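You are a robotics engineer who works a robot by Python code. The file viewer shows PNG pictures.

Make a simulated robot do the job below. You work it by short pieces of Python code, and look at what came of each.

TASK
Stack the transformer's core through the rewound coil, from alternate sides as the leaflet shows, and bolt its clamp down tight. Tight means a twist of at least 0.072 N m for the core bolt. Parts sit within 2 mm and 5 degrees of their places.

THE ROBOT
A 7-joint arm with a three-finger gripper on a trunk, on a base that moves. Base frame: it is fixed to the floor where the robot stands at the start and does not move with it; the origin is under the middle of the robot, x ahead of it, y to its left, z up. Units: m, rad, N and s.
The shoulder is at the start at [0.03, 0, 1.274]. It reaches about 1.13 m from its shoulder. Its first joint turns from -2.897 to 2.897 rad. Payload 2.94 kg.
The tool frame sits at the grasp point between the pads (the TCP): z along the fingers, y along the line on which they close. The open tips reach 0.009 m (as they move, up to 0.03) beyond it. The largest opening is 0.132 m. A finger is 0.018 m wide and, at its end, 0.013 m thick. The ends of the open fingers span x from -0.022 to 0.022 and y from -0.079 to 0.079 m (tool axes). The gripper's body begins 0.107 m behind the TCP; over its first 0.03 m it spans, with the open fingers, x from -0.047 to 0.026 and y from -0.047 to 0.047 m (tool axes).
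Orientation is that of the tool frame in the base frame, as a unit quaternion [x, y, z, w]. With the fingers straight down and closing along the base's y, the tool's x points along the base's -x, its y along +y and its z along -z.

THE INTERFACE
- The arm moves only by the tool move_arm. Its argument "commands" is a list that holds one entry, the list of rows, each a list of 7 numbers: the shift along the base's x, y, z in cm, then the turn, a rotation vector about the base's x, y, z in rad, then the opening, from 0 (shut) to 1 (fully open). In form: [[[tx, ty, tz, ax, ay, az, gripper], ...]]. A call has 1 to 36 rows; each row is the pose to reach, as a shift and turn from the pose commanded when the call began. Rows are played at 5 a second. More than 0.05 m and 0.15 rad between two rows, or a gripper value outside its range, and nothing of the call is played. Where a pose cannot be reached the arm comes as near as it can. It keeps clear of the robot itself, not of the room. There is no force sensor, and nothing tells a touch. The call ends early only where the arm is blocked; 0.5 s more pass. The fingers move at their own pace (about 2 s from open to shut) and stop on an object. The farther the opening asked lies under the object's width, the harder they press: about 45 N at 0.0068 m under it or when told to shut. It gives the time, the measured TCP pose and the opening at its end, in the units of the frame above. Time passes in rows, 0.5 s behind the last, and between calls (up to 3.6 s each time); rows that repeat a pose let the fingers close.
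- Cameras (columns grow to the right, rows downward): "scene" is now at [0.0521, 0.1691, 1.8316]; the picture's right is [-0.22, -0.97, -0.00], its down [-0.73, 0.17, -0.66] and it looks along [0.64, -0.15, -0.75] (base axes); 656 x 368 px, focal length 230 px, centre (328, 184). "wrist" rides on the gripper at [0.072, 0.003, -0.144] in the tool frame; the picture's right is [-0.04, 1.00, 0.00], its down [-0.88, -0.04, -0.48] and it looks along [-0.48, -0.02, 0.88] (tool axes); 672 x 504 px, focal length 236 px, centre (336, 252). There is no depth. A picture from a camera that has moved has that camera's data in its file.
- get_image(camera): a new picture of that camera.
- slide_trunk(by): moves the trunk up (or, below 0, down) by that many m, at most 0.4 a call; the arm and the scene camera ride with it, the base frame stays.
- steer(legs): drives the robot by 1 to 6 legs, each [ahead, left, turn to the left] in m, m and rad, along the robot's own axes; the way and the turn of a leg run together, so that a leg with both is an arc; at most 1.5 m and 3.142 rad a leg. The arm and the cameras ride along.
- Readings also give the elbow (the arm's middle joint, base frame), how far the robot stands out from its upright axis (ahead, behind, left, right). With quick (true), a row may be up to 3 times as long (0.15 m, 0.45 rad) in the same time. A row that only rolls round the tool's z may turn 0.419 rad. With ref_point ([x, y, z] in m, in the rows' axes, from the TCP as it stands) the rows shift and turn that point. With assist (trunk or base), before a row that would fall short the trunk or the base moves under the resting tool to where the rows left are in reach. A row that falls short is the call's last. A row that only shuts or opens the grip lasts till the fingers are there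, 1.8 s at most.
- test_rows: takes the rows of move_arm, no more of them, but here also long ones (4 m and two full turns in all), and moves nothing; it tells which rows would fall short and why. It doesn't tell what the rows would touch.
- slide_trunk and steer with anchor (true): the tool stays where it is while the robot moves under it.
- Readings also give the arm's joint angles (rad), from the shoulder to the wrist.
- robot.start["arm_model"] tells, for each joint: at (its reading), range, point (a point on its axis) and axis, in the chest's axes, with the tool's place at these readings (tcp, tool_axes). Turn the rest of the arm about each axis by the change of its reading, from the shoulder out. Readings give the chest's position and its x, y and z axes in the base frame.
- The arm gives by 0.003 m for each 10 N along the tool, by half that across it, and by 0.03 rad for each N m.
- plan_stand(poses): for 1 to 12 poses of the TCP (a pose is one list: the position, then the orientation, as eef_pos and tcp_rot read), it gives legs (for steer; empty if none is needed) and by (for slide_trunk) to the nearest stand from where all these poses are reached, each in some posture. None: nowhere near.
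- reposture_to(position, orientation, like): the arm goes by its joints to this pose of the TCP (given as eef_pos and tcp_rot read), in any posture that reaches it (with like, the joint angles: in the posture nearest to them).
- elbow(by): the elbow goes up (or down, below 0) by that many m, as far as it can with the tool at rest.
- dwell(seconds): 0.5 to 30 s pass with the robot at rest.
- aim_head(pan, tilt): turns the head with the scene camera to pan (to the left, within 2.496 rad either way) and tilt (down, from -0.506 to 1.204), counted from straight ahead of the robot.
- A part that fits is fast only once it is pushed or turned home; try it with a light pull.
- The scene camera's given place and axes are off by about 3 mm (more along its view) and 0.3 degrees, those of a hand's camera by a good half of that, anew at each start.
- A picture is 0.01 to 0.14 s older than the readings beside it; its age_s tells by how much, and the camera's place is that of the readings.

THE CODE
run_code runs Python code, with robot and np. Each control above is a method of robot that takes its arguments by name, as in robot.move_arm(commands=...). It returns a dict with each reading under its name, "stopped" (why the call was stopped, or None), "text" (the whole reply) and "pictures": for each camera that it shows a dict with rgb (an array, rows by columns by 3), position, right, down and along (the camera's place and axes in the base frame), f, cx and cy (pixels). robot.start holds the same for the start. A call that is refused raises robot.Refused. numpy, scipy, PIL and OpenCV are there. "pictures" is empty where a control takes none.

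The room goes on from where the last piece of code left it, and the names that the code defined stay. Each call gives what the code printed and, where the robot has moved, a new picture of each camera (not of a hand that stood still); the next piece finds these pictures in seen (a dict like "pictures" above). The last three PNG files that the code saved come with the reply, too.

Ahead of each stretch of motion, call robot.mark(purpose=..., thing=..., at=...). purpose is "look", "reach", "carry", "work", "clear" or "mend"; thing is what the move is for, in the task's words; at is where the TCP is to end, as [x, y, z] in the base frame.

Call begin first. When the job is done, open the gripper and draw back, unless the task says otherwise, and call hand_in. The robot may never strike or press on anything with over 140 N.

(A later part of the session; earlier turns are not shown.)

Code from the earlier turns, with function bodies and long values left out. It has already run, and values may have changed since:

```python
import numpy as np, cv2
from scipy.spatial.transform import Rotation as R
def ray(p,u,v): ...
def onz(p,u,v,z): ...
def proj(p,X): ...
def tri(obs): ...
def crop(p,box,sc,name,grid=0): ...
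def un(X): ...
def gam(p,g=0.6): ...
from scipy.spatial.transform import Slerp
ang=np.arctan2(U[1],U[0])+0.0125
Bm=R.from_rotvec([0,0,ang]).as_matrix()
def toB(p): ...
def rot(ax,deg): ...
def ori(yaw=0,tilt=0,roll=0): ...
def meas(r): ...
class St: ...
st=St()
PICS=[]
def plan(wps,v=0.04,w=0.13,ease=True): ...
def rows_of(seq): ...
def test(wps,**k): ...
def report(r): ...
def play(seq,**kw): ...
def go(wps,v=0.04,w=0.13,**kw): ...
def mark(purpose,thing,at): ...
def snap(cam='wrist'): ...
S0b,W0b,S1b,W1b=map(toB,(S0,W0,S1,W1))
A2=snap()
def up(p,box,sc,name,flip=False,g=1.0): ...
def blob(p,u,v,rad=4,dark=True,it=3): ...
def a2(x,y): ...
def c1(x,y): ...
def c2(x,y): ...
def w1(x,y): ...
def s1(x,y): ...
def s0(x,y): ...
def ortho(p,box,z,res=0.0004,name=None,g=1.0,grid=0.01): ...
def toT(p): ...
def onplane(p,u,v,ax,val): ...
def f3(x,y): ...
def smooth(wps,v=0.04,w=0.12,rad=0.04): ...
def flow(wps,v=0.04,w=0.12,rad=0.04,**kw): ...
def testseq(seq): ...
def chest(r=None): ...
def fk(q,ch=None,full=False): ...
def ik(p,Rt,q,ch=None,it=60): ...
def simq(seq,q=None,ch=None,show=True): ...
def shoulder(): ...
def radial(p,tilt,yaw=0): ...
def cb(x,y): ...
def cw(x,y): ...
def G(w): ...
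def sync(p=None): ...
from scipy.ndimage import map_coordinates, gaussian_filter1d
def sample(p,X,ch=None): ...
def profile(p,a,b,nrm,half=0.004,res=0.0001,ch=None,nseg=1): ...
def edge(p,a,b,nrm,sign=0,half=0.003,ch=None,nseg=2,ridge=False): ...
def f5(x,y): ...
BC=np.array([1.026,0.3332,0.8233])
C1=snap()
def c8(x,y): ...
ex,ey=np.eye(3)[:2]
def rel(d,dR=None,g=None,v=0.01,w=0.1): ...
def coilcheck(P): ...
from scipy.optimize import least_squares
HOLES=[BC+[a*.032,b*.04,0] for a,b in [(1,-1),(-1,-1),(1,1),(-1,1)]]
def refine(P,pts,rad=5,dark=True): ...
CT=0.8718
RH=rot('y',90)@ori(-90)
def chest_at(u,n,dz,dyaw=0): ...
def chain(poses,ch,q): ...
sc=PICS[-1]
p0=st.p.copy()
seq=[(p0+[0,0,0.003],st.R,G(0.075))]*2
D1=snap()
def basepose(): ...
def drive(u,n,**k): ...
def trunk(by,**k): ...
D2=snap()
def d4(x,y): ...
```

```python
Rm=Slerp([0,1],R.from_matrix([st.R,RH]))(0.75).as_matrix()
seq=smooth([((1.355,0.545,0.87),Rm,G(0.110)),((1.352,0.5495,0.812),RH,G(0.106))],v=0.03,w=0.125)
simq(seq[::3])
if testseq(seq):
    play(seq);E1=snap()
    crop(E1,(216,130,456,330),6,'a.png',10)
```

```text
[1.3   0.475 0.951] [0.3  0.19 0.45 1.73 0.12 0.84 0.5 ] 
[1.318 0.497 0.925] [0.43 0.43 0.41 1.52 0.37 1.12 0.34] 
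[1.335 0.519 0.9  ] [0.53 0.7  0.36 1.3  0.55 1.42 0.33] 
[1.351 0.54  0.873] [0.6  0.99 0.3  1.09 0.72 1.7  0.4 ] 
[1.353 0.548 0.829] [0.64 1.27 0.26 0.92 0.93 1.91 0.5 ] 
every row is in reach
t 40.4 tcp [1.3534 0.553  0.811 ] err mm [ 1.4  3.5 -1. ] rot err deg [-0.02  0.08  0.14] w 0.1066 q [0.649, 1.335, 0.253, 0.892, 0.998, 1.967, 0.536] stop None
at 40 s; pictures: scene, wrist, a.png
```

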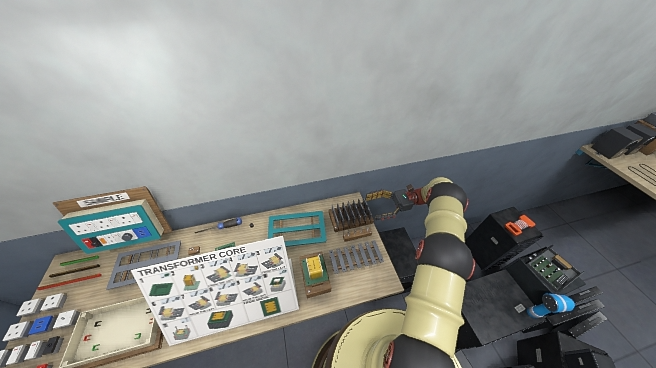

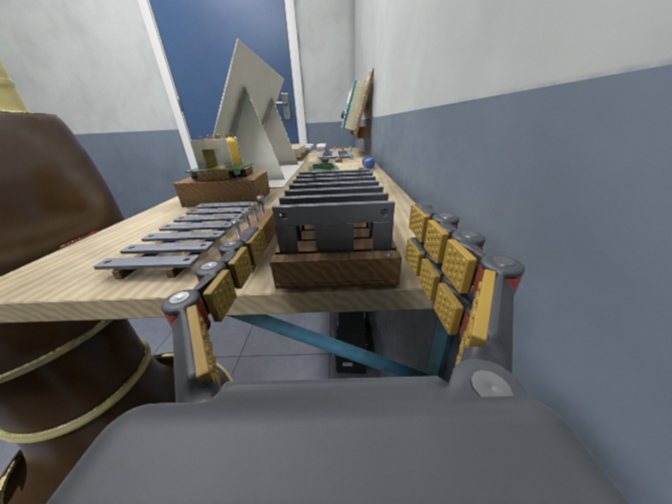

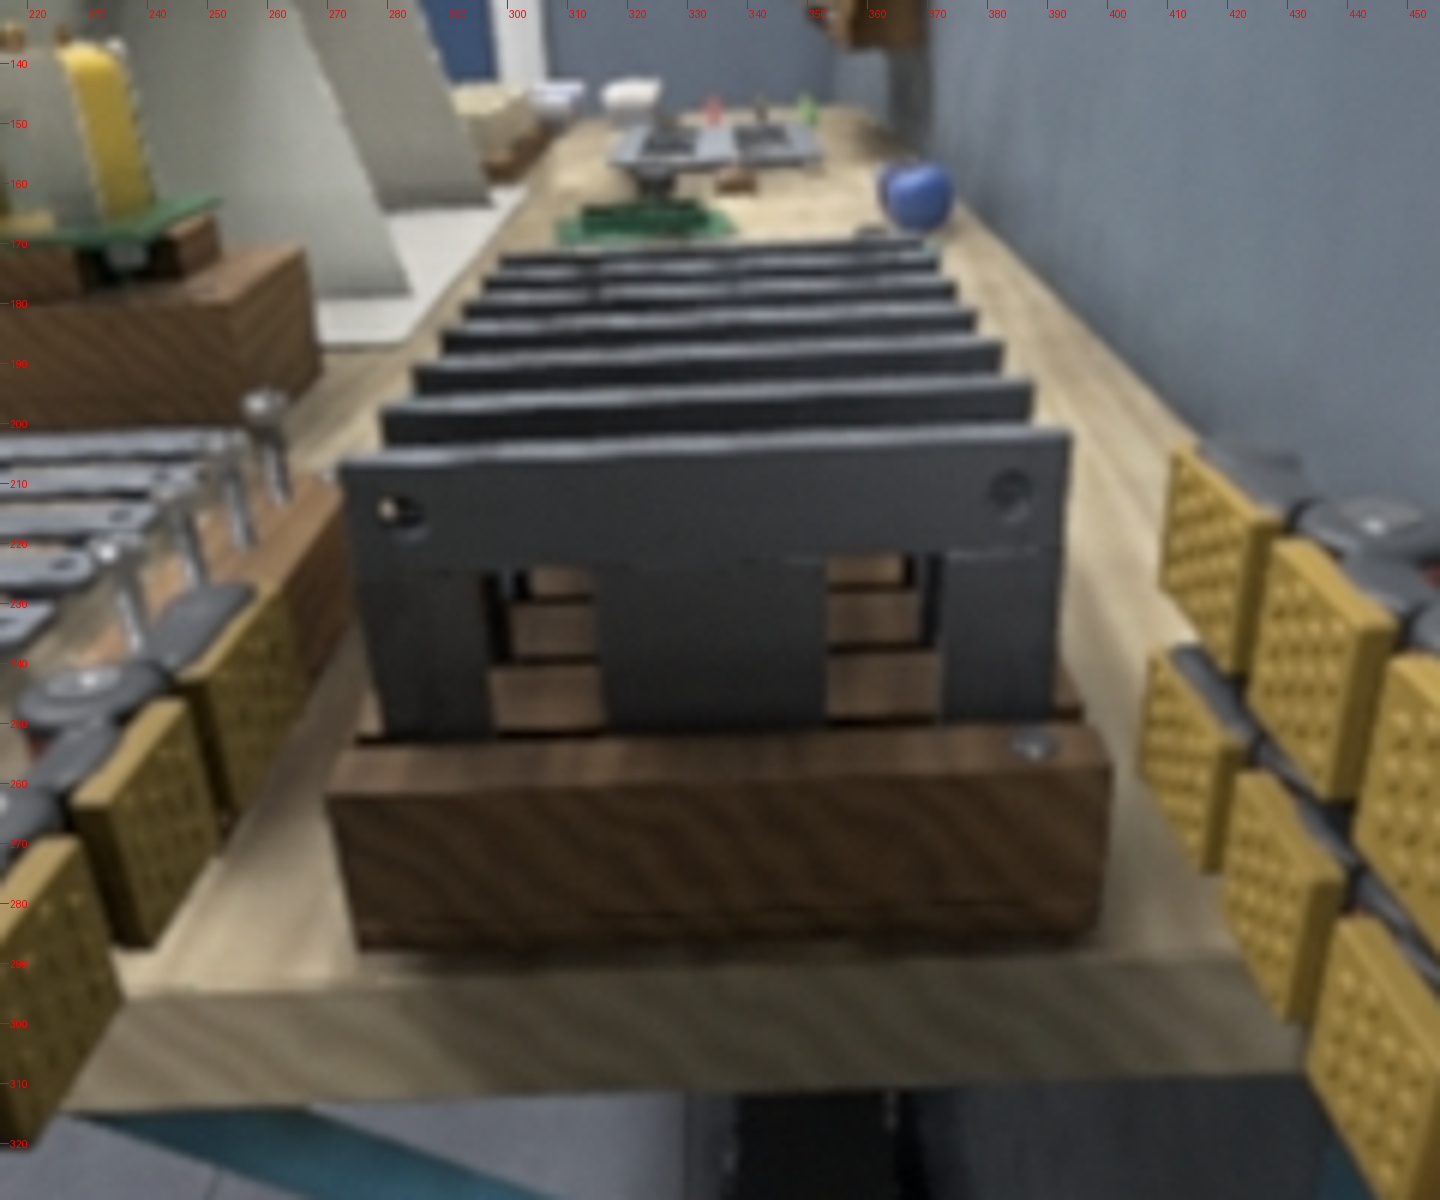

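```python
WP=[p for p in PICS if p['rgb'].shape[0]==504]
Ts=[toT(p) for p in WP]
pos=np.array([t['position'] for t in Ts]);print(pos.mean(0),pos.std(0),len(pos))
Rc=R.from_matrix([np.array([t['right'],t['down'],t['along']]).T for t in Ts]);Rcm=Rc.mean();print(np.degrees((Rc*Rcm.inv()).as_rotvec()).std(0))
CAMT=dict(position=pos.mean(0),right=Rcm.as_matrix()[:,0],down=Rcm.as_matrix()[:,1],along=Rcm.as_matrix()[:,2],f=236.5,cx=336.,cy=252.)
def inT(P): q=dict(CAMT);q['rgb']=P['rgb'];return q
# coil in tool frame
T=inT(C1);ez=np.eye(3)[2]
for sy in (-1,1):
    c=np.array([0.003,sy*0.0228,-0.0045])
    print(edge(T,c-0.028*ex,c+0.028*ex,ey,1,ch=(0,0,1),nseg=4,ridge=True)*1000,edge(T,c+0.031*ex+0.004*ez,c+0.031*ex+0.06*ez,ey,1,ch=(0,0,1),nseg=4,ridge=True)*1000)
T=inT(E1)
def e6(x,y): return (216+x/6-.5,130+y/6-.5)
for q in [(283,580),(303,690)]: print(onplane(T,*e6(*q),1,-0.0533))
for q in [(1174,447),(1160,585),(1153,650),(1139,778)]: print(onplane(T,*e6(*q),1,0.0533))
for q in [(340,462),(1071,432),(385,735),(1055,720),(481,571),(592,565),(829,553),(943,550),(403,515),(1011,493)]:
    print('E',onplane(E1,*e6(*q),0,1.3178),onplane(T,*e6(*q),2,0.0356))
crop(E1,(170,30,300,210),8,'a.png',10)
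```

```text
[ 0.073  0.003 -0.144] [0.0007 0.001  0.0009] 16
[0.0528 0.0942 0.0534]
[-1.2 -1.  -1.1 -0.9] [-0.3 -0.4 -0.4 -0.4]
[-0.8 -1.  -0.9 -0.9] [-1.2 -1.3 -1.4 -1.2]
[ 0.01   -0.0533  0.0166]
[-0.0045 -0.0533  0.0157]
[0.0217 0.0533 0.0175]
[0.0046 0.0533 0.017 ]
[-0.0041  0.0533  0.0169]
[-0.0225  0.0533  0.0168]
E [1.3178 0.5021 0.8305] [ 0.0185 -0.0494  0.0356]
E [1.3178 0.5959 0.8305] [0.0185 0.0455 0.0356]
E [1.3178 0.5017 0.7905] [-0.0219 -0.0499  0.0356]
E [1.3178 0.5967 0.789 ] [-0.0236  0.0463  0.0356]
E [1.3178 0.5184 0.8148] [ 0.0026 -0.0329  0.0356]
E [1.3178 0.5333 0.815 ] [ 0.0028 -0.0178  0.0356]
E [1.3178 0.5649 0.8154] [0.0032 0.0142 0.0356]
E [1.3178 0.5801 0.8152] [0.003  0.0295 0.0356]
E [1.3178 0.5091 0.823 ] [ 0.011  -0.0423  0.0356]
E [1.3178 0.5887 0.8227] [0.0106 0.0382 0.0356]
at 40 s; pictures: a.png
```

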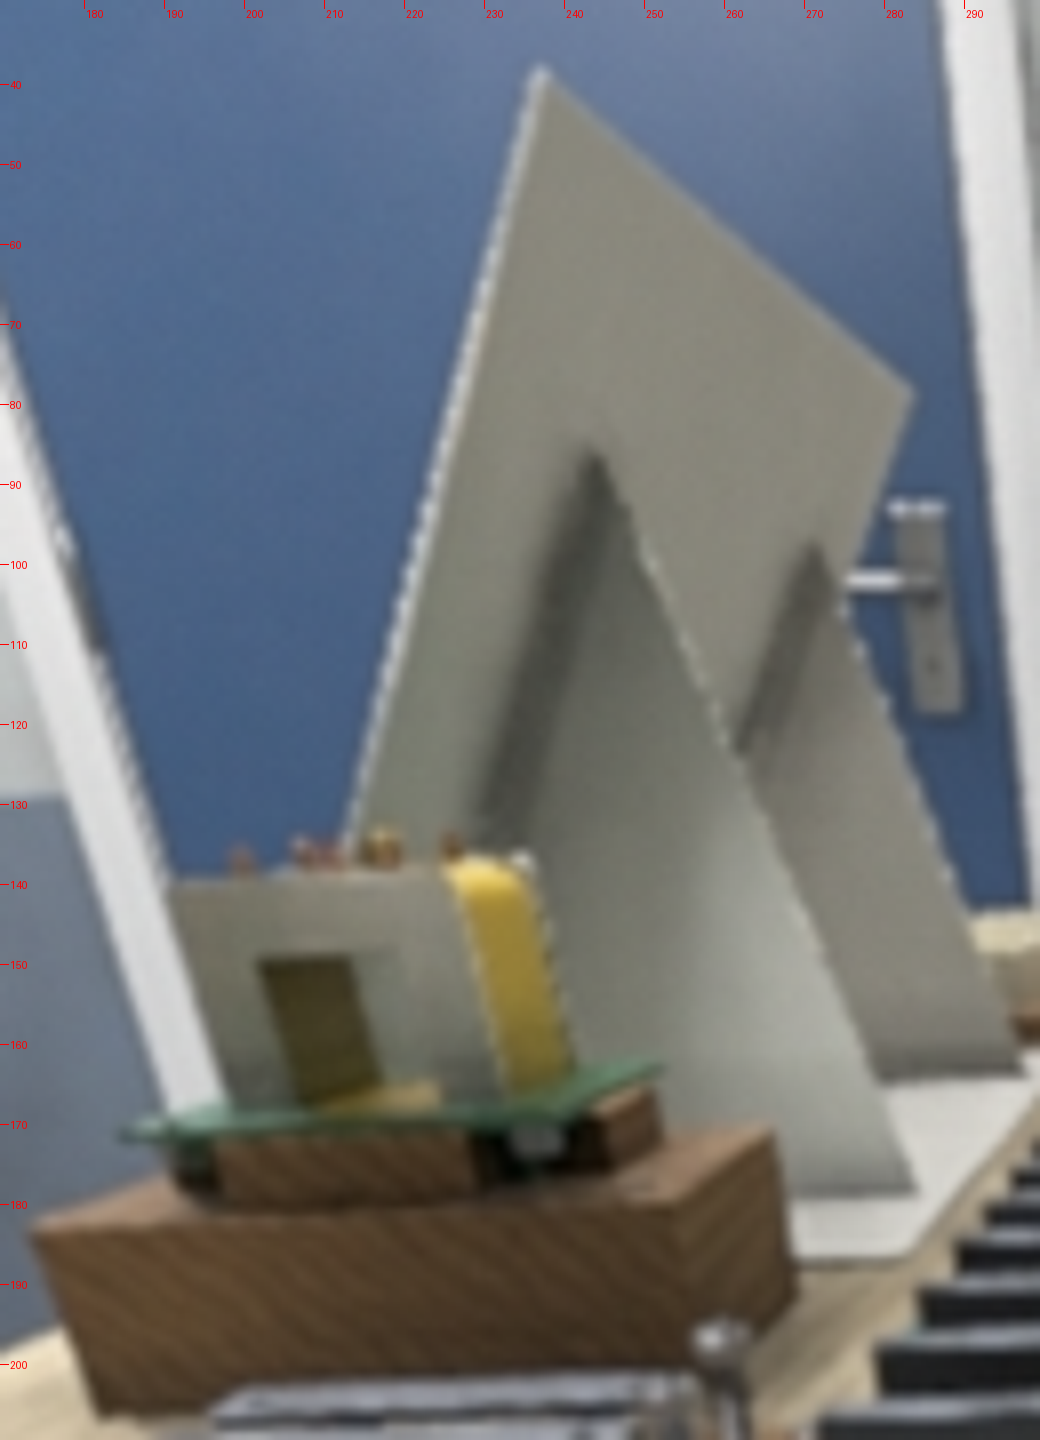

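```python
def e8(x,y): return (170+x/8-.5,30+y/8-.5)
for q in [(258,960),(398,950),(300,1107),(440,1098),(168,885),(445,868)]: print('win',onplane(E1,*e8(*q),0,1.0495))
for q in [(538,68),(347,835),(440,450)]: print('leaf',onplane(E1,*e8(*q),0,0.9455))
CAMT['position']=np.array([0.0735,0.004,-0.1427])
go([(st.p+[-0.0218,-0.001,0],None,G(0.103))],v=0.011)
P=snap();crop(P,(250,180,420,290),8,'b.png',10)
go([(None,None,G(0.092))])
E2=snap();crop(E2,(250,180,420,290),8,'a.png',10)
```

```text
win [1.0495 0.3185 0.8558]
win [1.0495 0.3494 0.8565]
win [1.0495 0.3184 0.8253]
win [1.0495 0.3504 0.8259]
win [1.0495 0.3039 0.8712]
win [1.0495 0.3639 0.8719]
leaf [0.9455 0.3826 1.0266]
leaf [0.9455 0.296  0.8778]
leaf [0.9455 0.3422 0.9584]
t 41.5 tcp [1.332  0.5515 0.8113] err mm [ 1.8  3.  -0.7] rot err deg [-0.02  0.08  0.14] w 0.1033 q [0.628, 1.299, 0.281, 0.939, 1.007, 1.937, 0.511] stop None
t 42.5 tcp [1.3313 0.5502 0.8116] err mm [ 1.1  1.7 -0.4] rot err deg [-0.07  0.23  0.14] w 0.0961 q [0.628, 1.299, 0.281, 0.941, 1.007, 1.937, 0.511] stop None
at 43 s; pictures: scene, wrist, b.png, a.png
```

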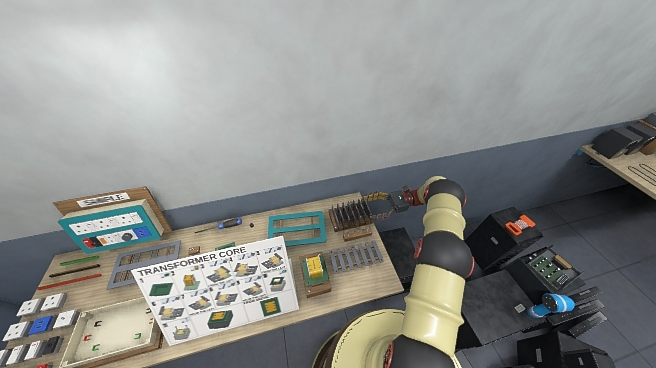

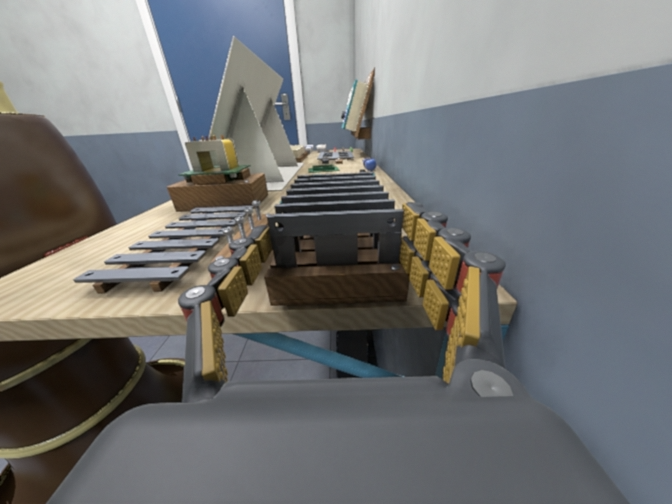

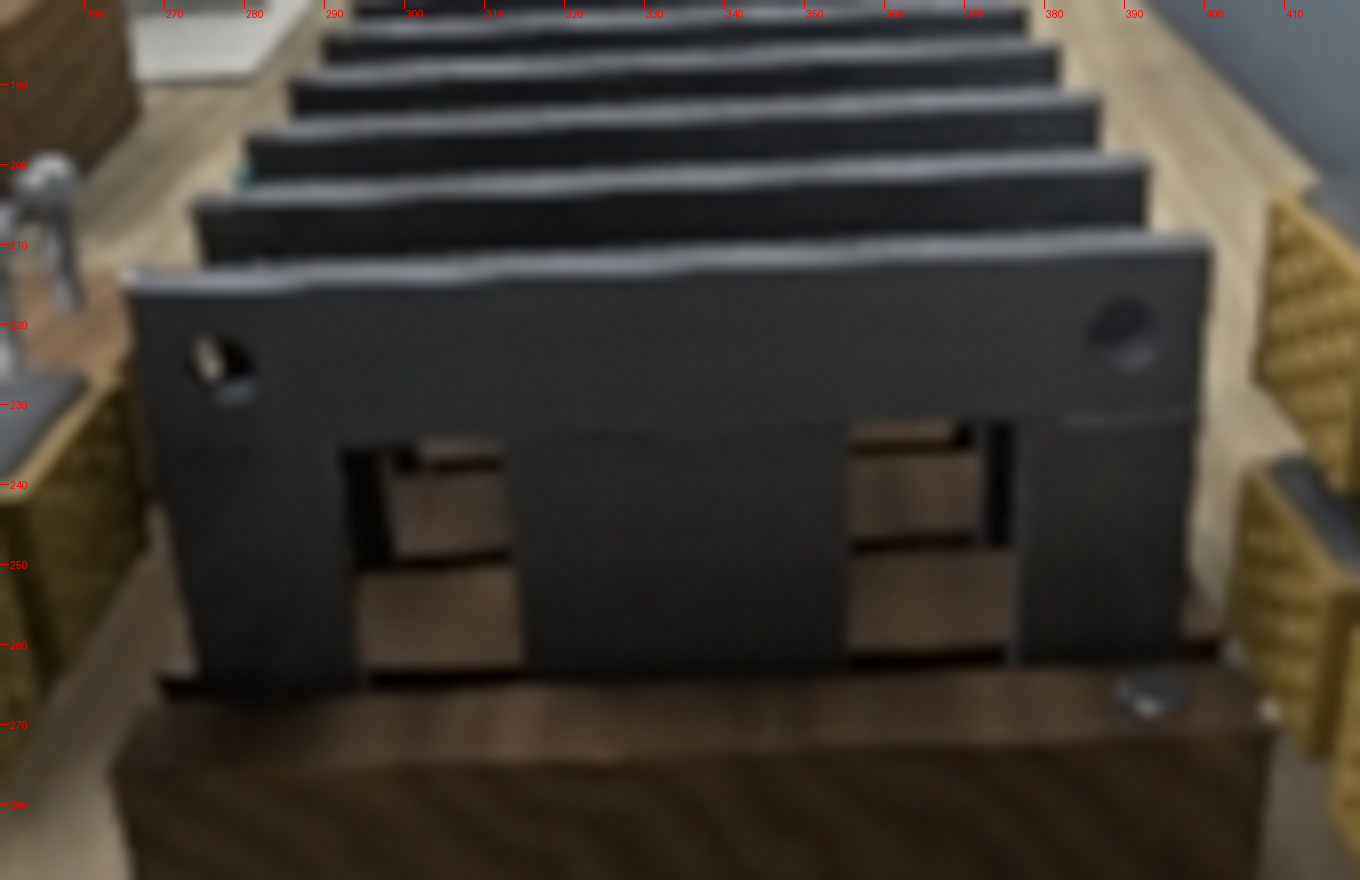

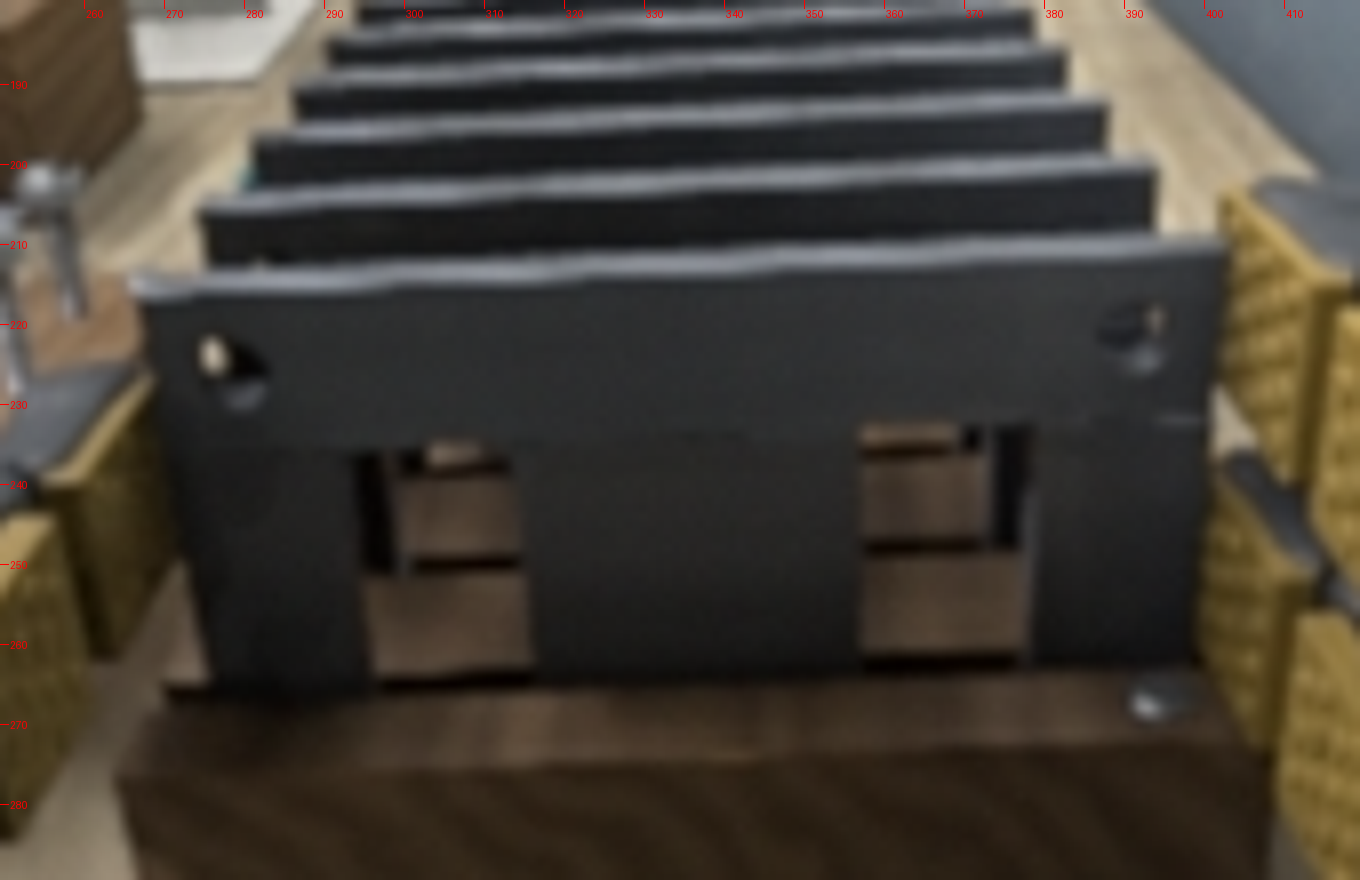

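```python
mark("carry","E lamination",(1.0,0.333,0.846))
p0=st.p.copy()
go([(p0+[0,0,0.028],None,None,0.014),(p0+[0,-0.02,0.085],None,None,0.03)])
E3=snap();crop(E3,(250,180,420,310),8,'a.png',10)
```

```text
t 44.0 tcp [1.3317 0.5307 0.8968] err mm [ 1.5  2.2 -0.2] rot err deg [-0.2   0.11 -0.04] w 0.0961 q [0.646, 1.073, 0.326, 1.126, 0.988, 1.943, 0.501] stop None
at 44 s; pictures: scene, wrist, a.png
```

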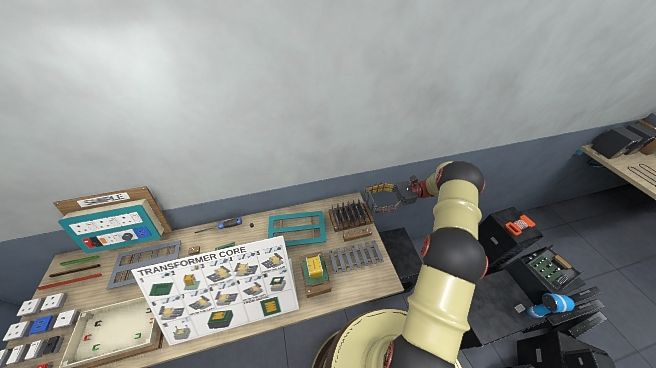

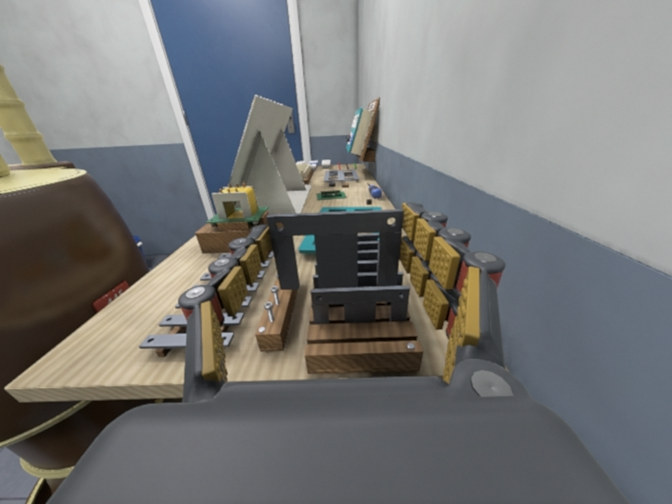

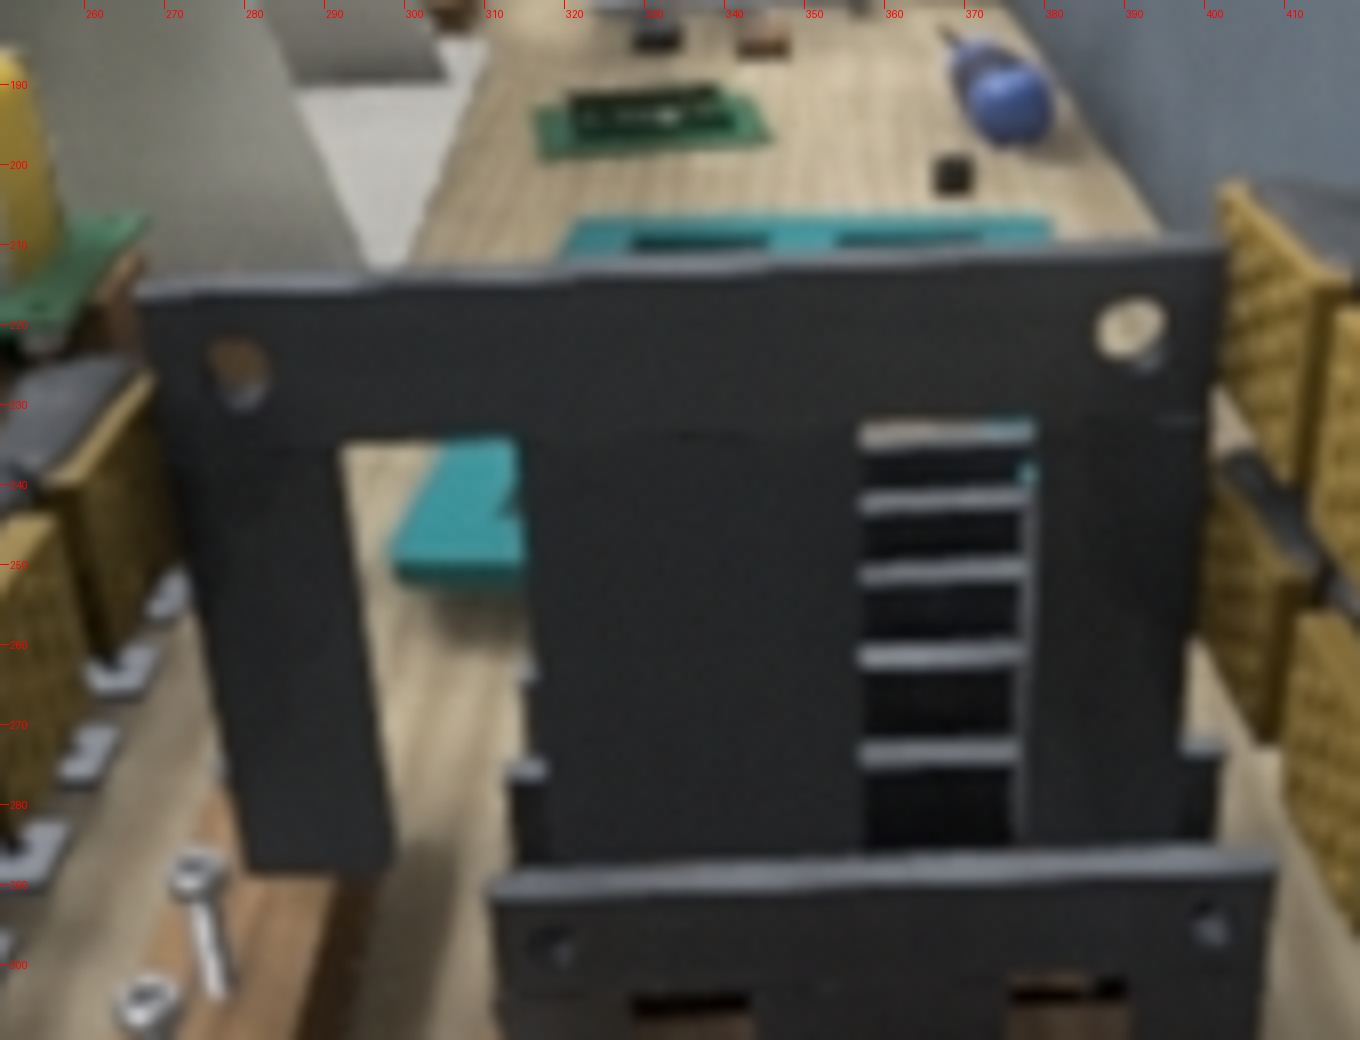

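```python
TH=0.0045
def find_edges(P,segs,Rm,t,search=2.5,step=0.003,minc=12):
    img=P['rgb'].astype(float);out=[]
    sg=np.arange(-search-1,search+1.01,0.1)
    for sgm in segs:
        a,b=np.array(sgm[0],float),np.array(sgm[1],float); n=max(2,int(np.linalg.norm(b-a)/step))
        for k in range(n):
            X=a+(b-a)*(k+.5)/n; Xw=Rm@X+t; uv=proj(P,Xw); d=proj(P,Rm@(X+(b-a)*0.01)+t)-uv; d/=np.linalg.norm(d); nr=np.array([-d[1],d[0]])
            pts=uv+nr*sg[:,None,None]+d*np.array([-1,0,1])[None,:,None]
            y=np.stack([map_coordinates(img[...,c],[pts[...,1],pts[...,0]],order=1,mode='nearest').mean(1) for c in range(3)],1)
            g=np.linalg.norm(gaussian_filter1d(y,5,axis=0,order=1),axis=1)*10/np.sqrt(3); g[:10]=0;g[-10:]=0
            i=np.argmax(g)
            if g[i]>minc and 10<i<len(g)-11: out.append((X,uv+nr*sg[i],nr,g[i]))
    return out
def fitpose(P,segs,Rm,t,free=(0,1,2,3,4,5),prior=(.003,.003,.003,.03,.03,.03),searches=(3,1.8,1.2),name=None,box=None,sc=8,minc=10,piv=(0,0,0)):
    Rm0,t0=Rm.copy(),np.array(t,float);x=np.zeros(6);free=list(free);prior=np.array(prior);piv=np.array(piv,float)
    def pose(x):
        R1=Rm0@R.from_rotvec(x[3:]).as_matrix(); return R1,t0+Rm0@x[:3]+Rm0@piv-R1@piv
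    for se in searches:
        ob=find_edges(P,segs,*pose(x),se,minc=minc)
        X=np.array([o[0] for o in ob]);uv=np.array([o[1] for o in ob]);nr=np.array([o[2] for o in ob])
        def f(z):
            xx=x.copy();xx[free]=z;R1,t1=pose(xx)
            return np.r_[((proj(P,X@R1.T+t1)-uv)*nr).sum(1),0.3*z/prior[free]]
        sres=least_squares(f,x[free],loss='soft_l1',f_scale=0.3,x_scale=prior[free]);x[free]=sres.x
    res=sres.fun[:len(ob)]
    R1,t1=pose(x)
    print('fit n',len(ob),'rms %.2f med %.2f'%(np.sqrt((res**2).mean()),np.median(np.abs(res))),'d mm',(x[:3]*1000).round(2),'deg',np.degrees(x[3:]).round(2))
    if name: overlay(P,[(R1@np.array(a)+t1,R1@np.array(b)+t1) for a,b in segs],name,box,sc,uv)
    return R1,t1
def overlay(P,segs,name,box=None,sc=8,pts=None,g=0.8):
    from PIL import ImageDraw
    L=[proj(P,np.array(sg_)) for sg_ in segs]
    if box is None:
        A=np.vstack(L);box=(max(0,int(A[:,0].min())-15),max(0,int(A[:,1].min())-15),min(672,int(A[:,0].max())+15),min(504,int(A[:,1].max())+15))
    im=crop(gam(P,g),box,sc,name,10);d=ImageDraw.Draw(im);o=np.array(box[:2])-.5
    for l in L: d.line([tuple((l[0]-o)*sc),tuple((l[1]-o)*sc)],fill=(255,0,0))
    if pts is not None:
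        for q in pts: x,y=(q-o)*sc;d.ellipse([x-1,y-1,x+1,y+1],fill=(0,255,0))
    im.save(name)
m=1e-3
def S(*a): return (np.array(a[:3])*m,np.array(a[3:])*m)
ESEG=[S(0,-46,-4.5,0,46,-4.5),S(2,-48,0,62,-48,0),S(2,48,0,62,48,0),S(18,-16,0,62,-16,0),S(18,16,0,62,16,0),S(16,-30,0,16,-18,0),S(16,18,0,16,30,0),S(64,-46,0,64,-34,0),S(64,34,0,64,46,0),S(64,-14,0,64,14,0),S(18,-32,-4.5,60,-32,-4.5),S(18,32,-4.5,60,32,-4.5)]
RE0=np.diag([-1.,1,-1])
RET,tET=fitpose(inT(E3),[ESEG[i] for i in (0,1,2,3,4,5,6,7,10)],RE0,[0.0185,0,0.014],name='a.png')
print(tET,RET@[0.064,0,0]+tET)
```

```text
fit n 86 rms 0.37 med 0.24 d mm [1.03 0.2  0.62] deg [-0.04  2.67  0.03]
[0.0175 0.0002 0.0134] [-0.0465  0.0002  0.0164]
at 44 s; pictures: a.png
```

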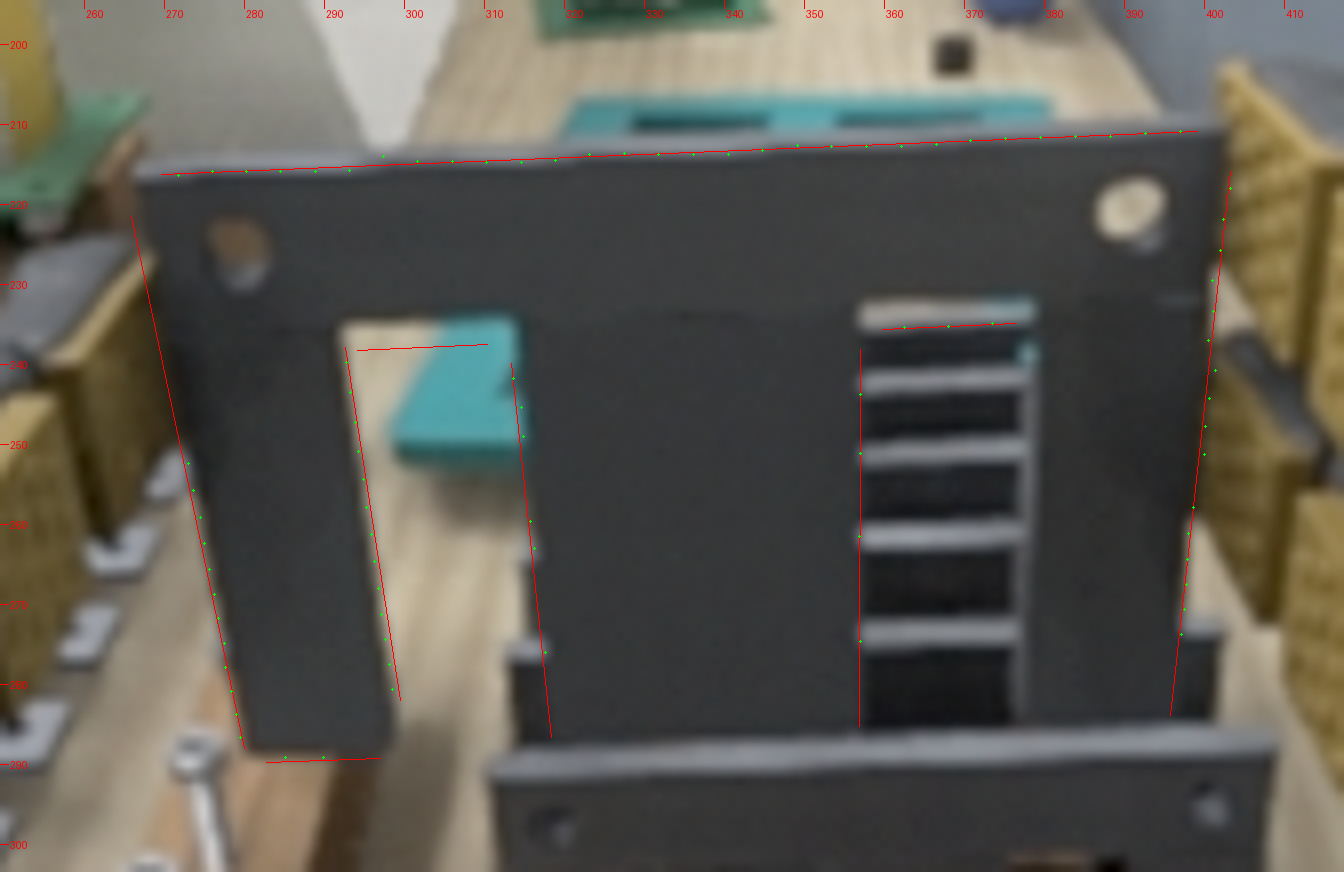

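```python
_fe=find_edges
def lin(P):
    q=dict(P);q['rgb']=P['rgb'];return q
def find_edges(P,segs,Rm,t,search=2.5,step=0.003,minc=12,gm=1.8):
    img=255*(P['rgb']/255.)**gm;img0=P['rgb'].astype(float);out=[]
    sg=np.arange(-search-1,search+1.01,0.1)
    for sgm in segs:
        a,b=np.array(sgm[0],float),np.array(sgm[1],float); n=max(2,int(np.linalg.norm(b-a)/step))
        for k in range(n):
            X=a+(b-a)*(k+.5)/n; Xw=Rm@X+t; uv=proj(P,Xw); d=proj(P,Rm@(X+(b-a)*0.01)+t)-uv; d/=np.linalg.norm(d); nr=np.array([-d[1],d[0]])
            pts=uv+nr*sg[:,None,None]+d*np.array([-1,0,1])[None,:,None]
            def grad(im):
                y=np.stack([map_coordinates(im[...,c],[pts[...,1],pts[...,0]],order=1,mode='nearest').mean(1) for c in range(3)],1)
                g=np.linalg.norm(gaussian_filter1d(y,5,axis=0,order=1),axis=1)*10/np.sqrt(3); g[:10]=0;g[-10:]=0;return g
            g=grad(img);i=np.argmax(g)
            if 10<i<len(g)-11 and grad(img0)[i]>minc: out.append((X,uv+nr*sg[i],nr,g[i]))
    return out
ESEG[0]=S(0,-46,0,0,46,0)
RET,tET=fitpose(inT(E3),[ESEG[i] for i in (0,1,2,3,4,5,6,7,10)],RE0,[0.020,0,0.014],searches=(1.6,1.2),name='a.png')
print(tET,RET@[0.064,0,0]+tET)
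```

```text
fit n 88 rms 0.33 med 0.21 d mm [ 0.87  0.42 -0.16] deg [-0.34  0.71 -0.02]
[0.0191 0.0004 0.0142] [-0.0449  0.0004  0.015 ]
at 44 s; pictures: a.png
```

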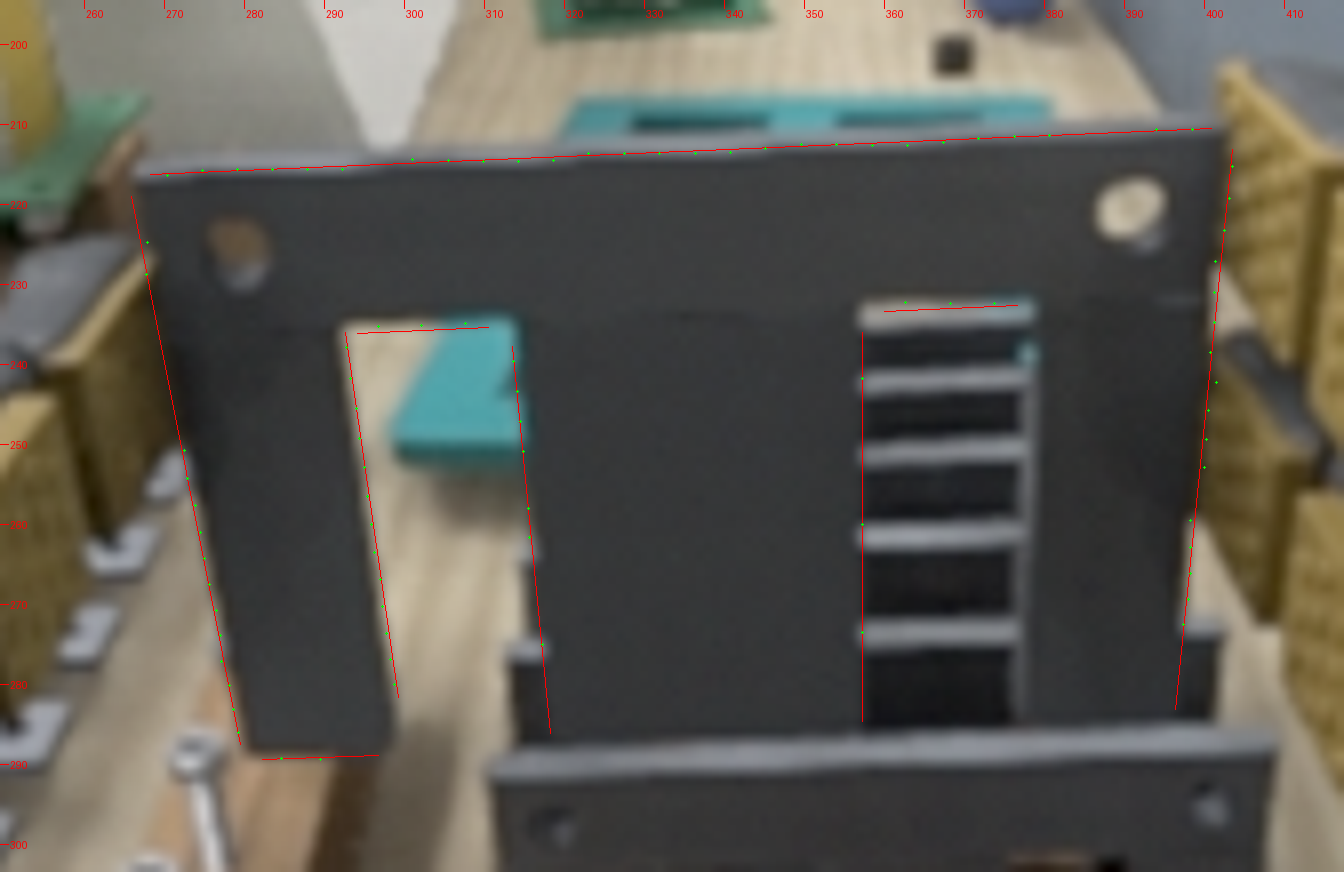

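```python
QL=np.array([0.064,0,-TH])
def epose(Q,phi,side='L',yaw=0):
    RE=rot('z',yaw+(0 if side=='L' else 180))@rot('y',phi)
    Rt=RE@RET.T
    return np.array(Q,float)-Rt@(RET@QL+tET),Rt
def ewp(Q,phi,side='L',yaw=0,g=None):
    p,Rt=epose(Q,phi,side,yaw);return (p,Rt,st.g if g is None else g)
def enow(p=None,Rt=None):
    if p is None: p,Rt=meas(st.r)
    RE=Rt@RET;return p+Rt@(RET@QL+tET),RE,p+Rt@tET
sync()
seq=smooth([ewp((1.15,0.40,0.90),66),ewp((1.03,0.3335,0.905),54),ewp((0.996,0.3335,0.90),52)],v=0.035,rad=0.03)
simq(seq[::2])
if testseq(seq):
    play(seq);P=F1=snap();print(enow())
    crop(P,(216,130,456,370),6,'a.png',10)
```

```text
[1.304 0.511 0.905] [0.63 0.97 0.37 1.23 0.96 1.85 0.46] 
[1.25  0.472 0.92 ] [0.6  0.74 0.46 1.46 0.93 1.67 0.39] 
[1.195 0.433 0.936] [0.54 0.53 0.52 1.68 0.93 1.49 0.35] 
[1.14  0.395 0.948] [0.46 0.33 0.56 1.87 0.96 1.33 0.34] 
[1.079 0.364 0.951] [0.34 0.18 0.59 2.02 1.04 1.18 0.35] 
[1.016 0.336 0.951] [0.17 0.05 0.6  2.15 1.16 1.03 0.39] 
every row is in reach
t 47.5 tcp [0.9802 0.334  0.9469] err mm [-3.   1.  -0.2] rot err deg [ 0.12 -0.08 -0.04] w 0.0961 q [0.056, 0.017, 0.611, 2.173, 1.243, 0.965, 0.405] stop None
(array([0.9931, 0.3346, 0.8998]), array([[ 0.6168,  0.0008,  0.7871],
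       [ 0.0012,  1.    , -0.0019],
       [-0.7871,  0.0021,  0.6168]]), array([0.9572, 0.3345, 0.9529]))
at 47 s; pictures: scene, wrist, a.png
```

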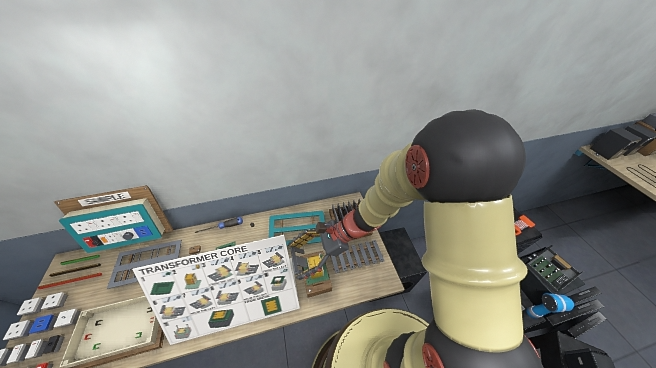

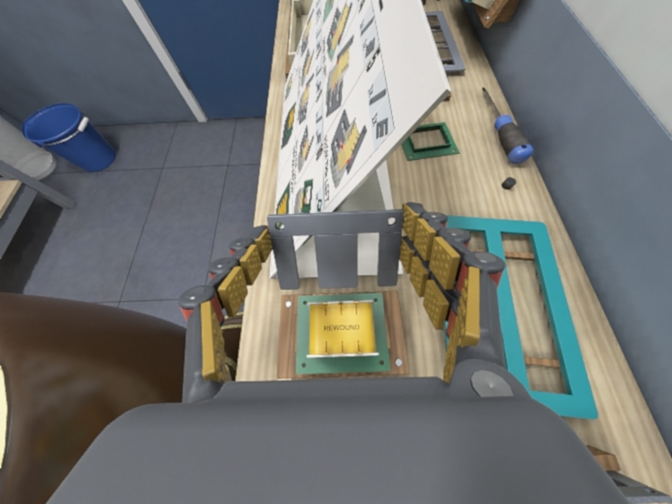

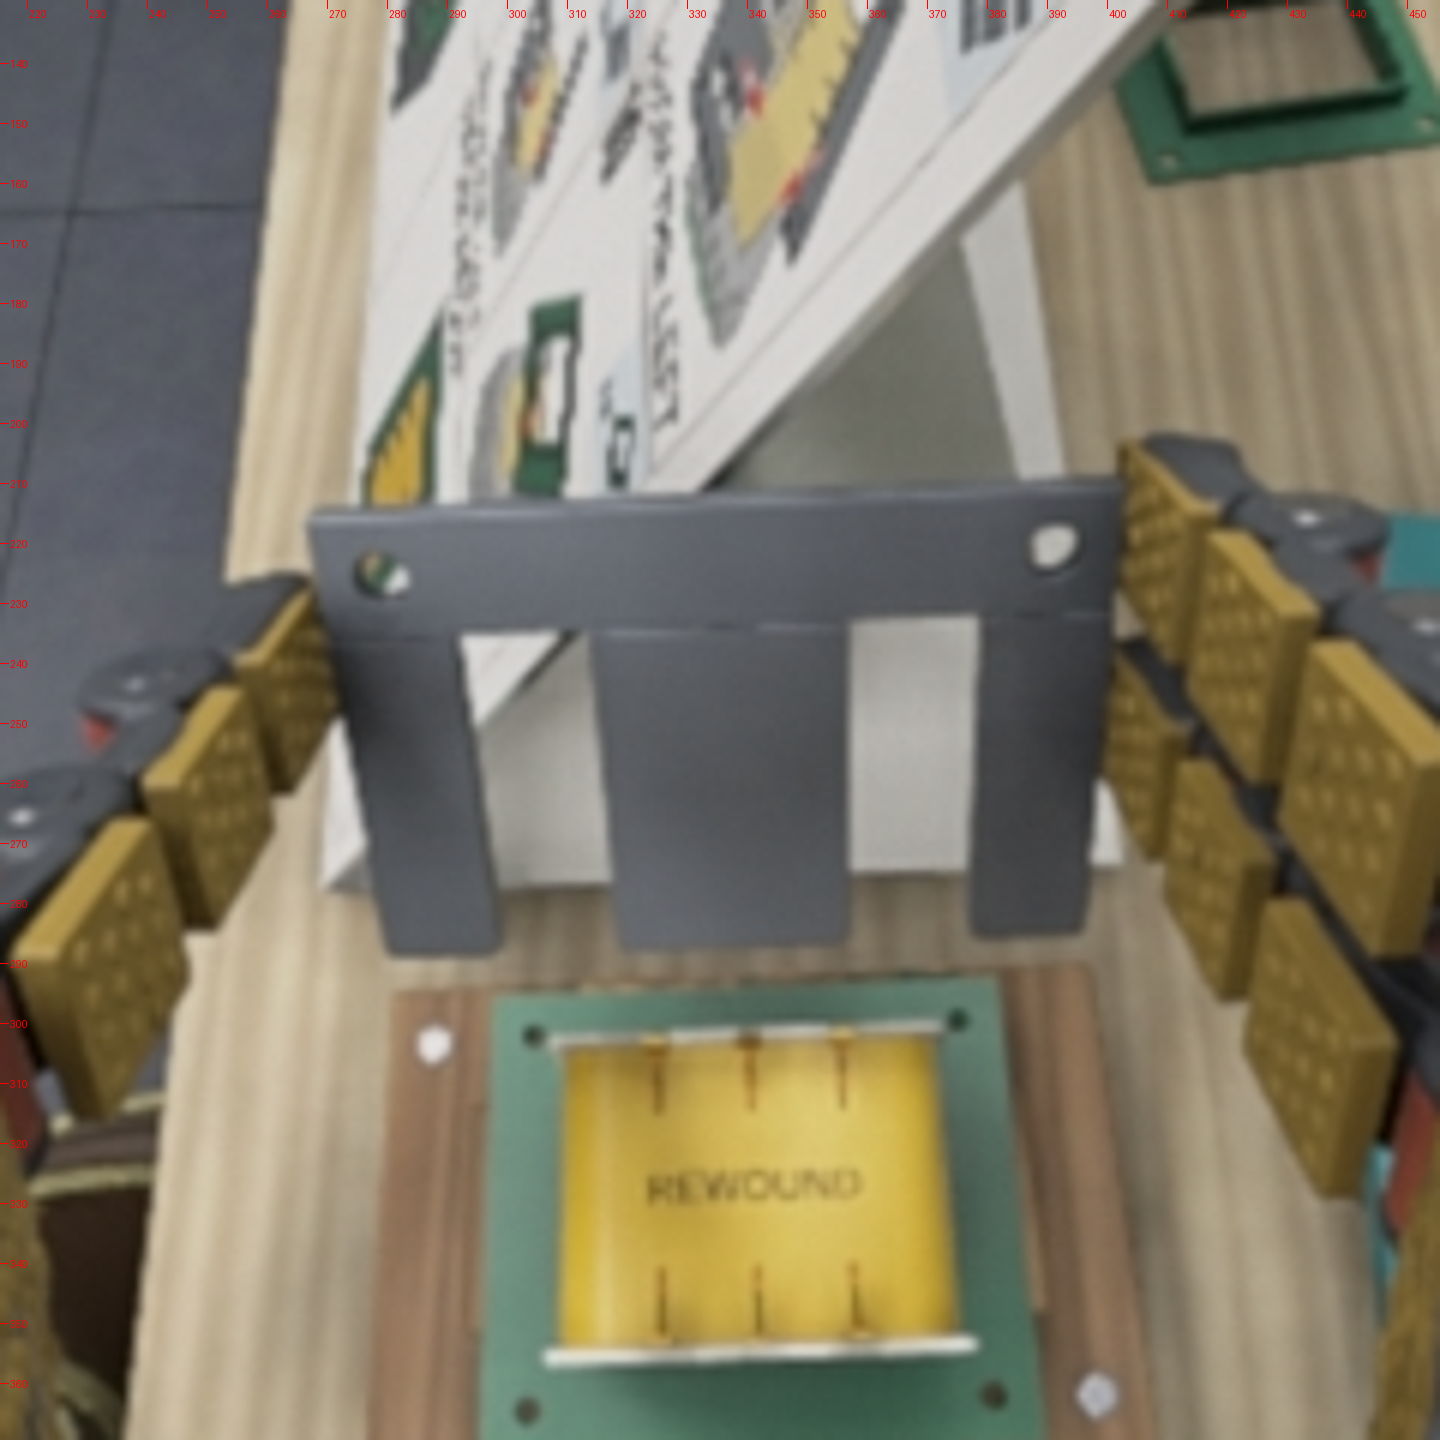

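```python
ESEG[5]=S(15.5,-30,0,15.5,-18,0);ESEG[6]=S(15.5,18,0,15.5,30,0)
RET,tET=fitpose(inT(F1),ESEG,RET,tET,searches=(1.6,1.2),name='a.png')
print(tET,RET@[0.064,0,0]+tET)
def toolpose(P):
    Rc=np.array([P['right'],P['down'],P['along']]).T;RcT=np.array([CAMT['right'],CAMT['down'],CAMT['along']]).T
    Rt=R.from_matrix(Rc@RcT.T).as_matrix();return P['position']-Rt@CAMT['position'],Rt
Q,d,f=refine(F1,HOLES,3);print(d,f)
print('tool',toolpose(Q)[0],F1['tcp']);print(enow(*toolpose(Q)))
for q in [(434,1043),(1097,1394)]: print('screw',onz(Q,*blob(Q,*e6(*q),5,False),0.8045))
for q in [(545,1043),(948,1025),(543,1358),(979,1343)]: print('flange',onz(Q,*e6(*q),CT))
for sx in (-1,1): print(edge(Q,[BC[0]+sx*.0228,BC[1]-.028,CT],[BC[0]+sx*.0228,BC[1]+.028,CT],ex,1,ch=(0,0,1),nseg=4,ridge=True)*1000)
print('wind',edge(Q,[BC[0]-.018,BC[1]-.029,CT-.008],[BC[0]+.018,BC[1]-.029,CT-.008],ey,1,ch=(1,0,0),nseg=3)*1000,edge(Q,[BC[0]-.018,BC[1]+.029,CT-.008],[BC[0]+.018,BC[1]+.029,CT-.008],ey,-1,ch=(1,0,0),nseg=3)*1000)
print('leaf',tri([(D1,457,121.5),(A2,138,346),(Q,449,90)]),onz(Q,*e6(325,888),0.763),onz(Q,*e6(1122,862),0.763))
for q in [(1165,0),(700,485),(570,634),(478,725)]: print(onplane(Q,*e6(*q),0,0.9462))
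```

```text
fit n 123 rms 0.31 med 0.17 d mm [ 0.43 -0.01  0.39] deg [0.32 0.29 0.09]
[0.0187 0.0004 0.0138] [-0.0453  0.0005  0.0149]
[-0.7163 -0.1824 -1.109 ] [-0.1318  0.0474  0.0882  0.0926 -0.0421 -0.1097  0.1034 -0.0233]
tool [0.9815 0.332  0.9442] [0.9802 0.334  0.9469]
(array([0.9946, 0.3327, 0.8968]), array([[ 0.6121,  0.0046,  0.7907],
       [ 0.0022,  1.    , -0.0075],
       [-0.7908,  0.0063,  0.6121]]), array([0.959 , 0.3325, 0.9502]))
screw [0.9912 0.2702 0.8045]
screw [1.0592 0.3946 0.8045]
flange [1.0046 0.3025 0.8718]
flange [1.0042 0.3646 0.8718]
flange [1.0491 0.303  0.8718]
flange [1.0491 0.3648 0.8718]
[0.9 1.1 1.  1. ]
[0.5 0.5 0.5 0.5]
wind [0.1 0.2 0.1] [0.9 1.2 1.2]
leaf (array([0.9467, 0.3844, 1.0252]), [array([-1.1, -0.2]), array([ 0.4, -0.5]), array([ 2.5, -2.5])]) [0.9444 0.2325 0.763 ] [0.9457 0.4246 0.763 ]
[0.9462 0.3723 1.0052]
[0.9462 0.3307 0.9354]
[0.9462 0.3088 0.8951]
[0.9462 0.2882 0.8615]
at 47 s; pictures: a.png
```

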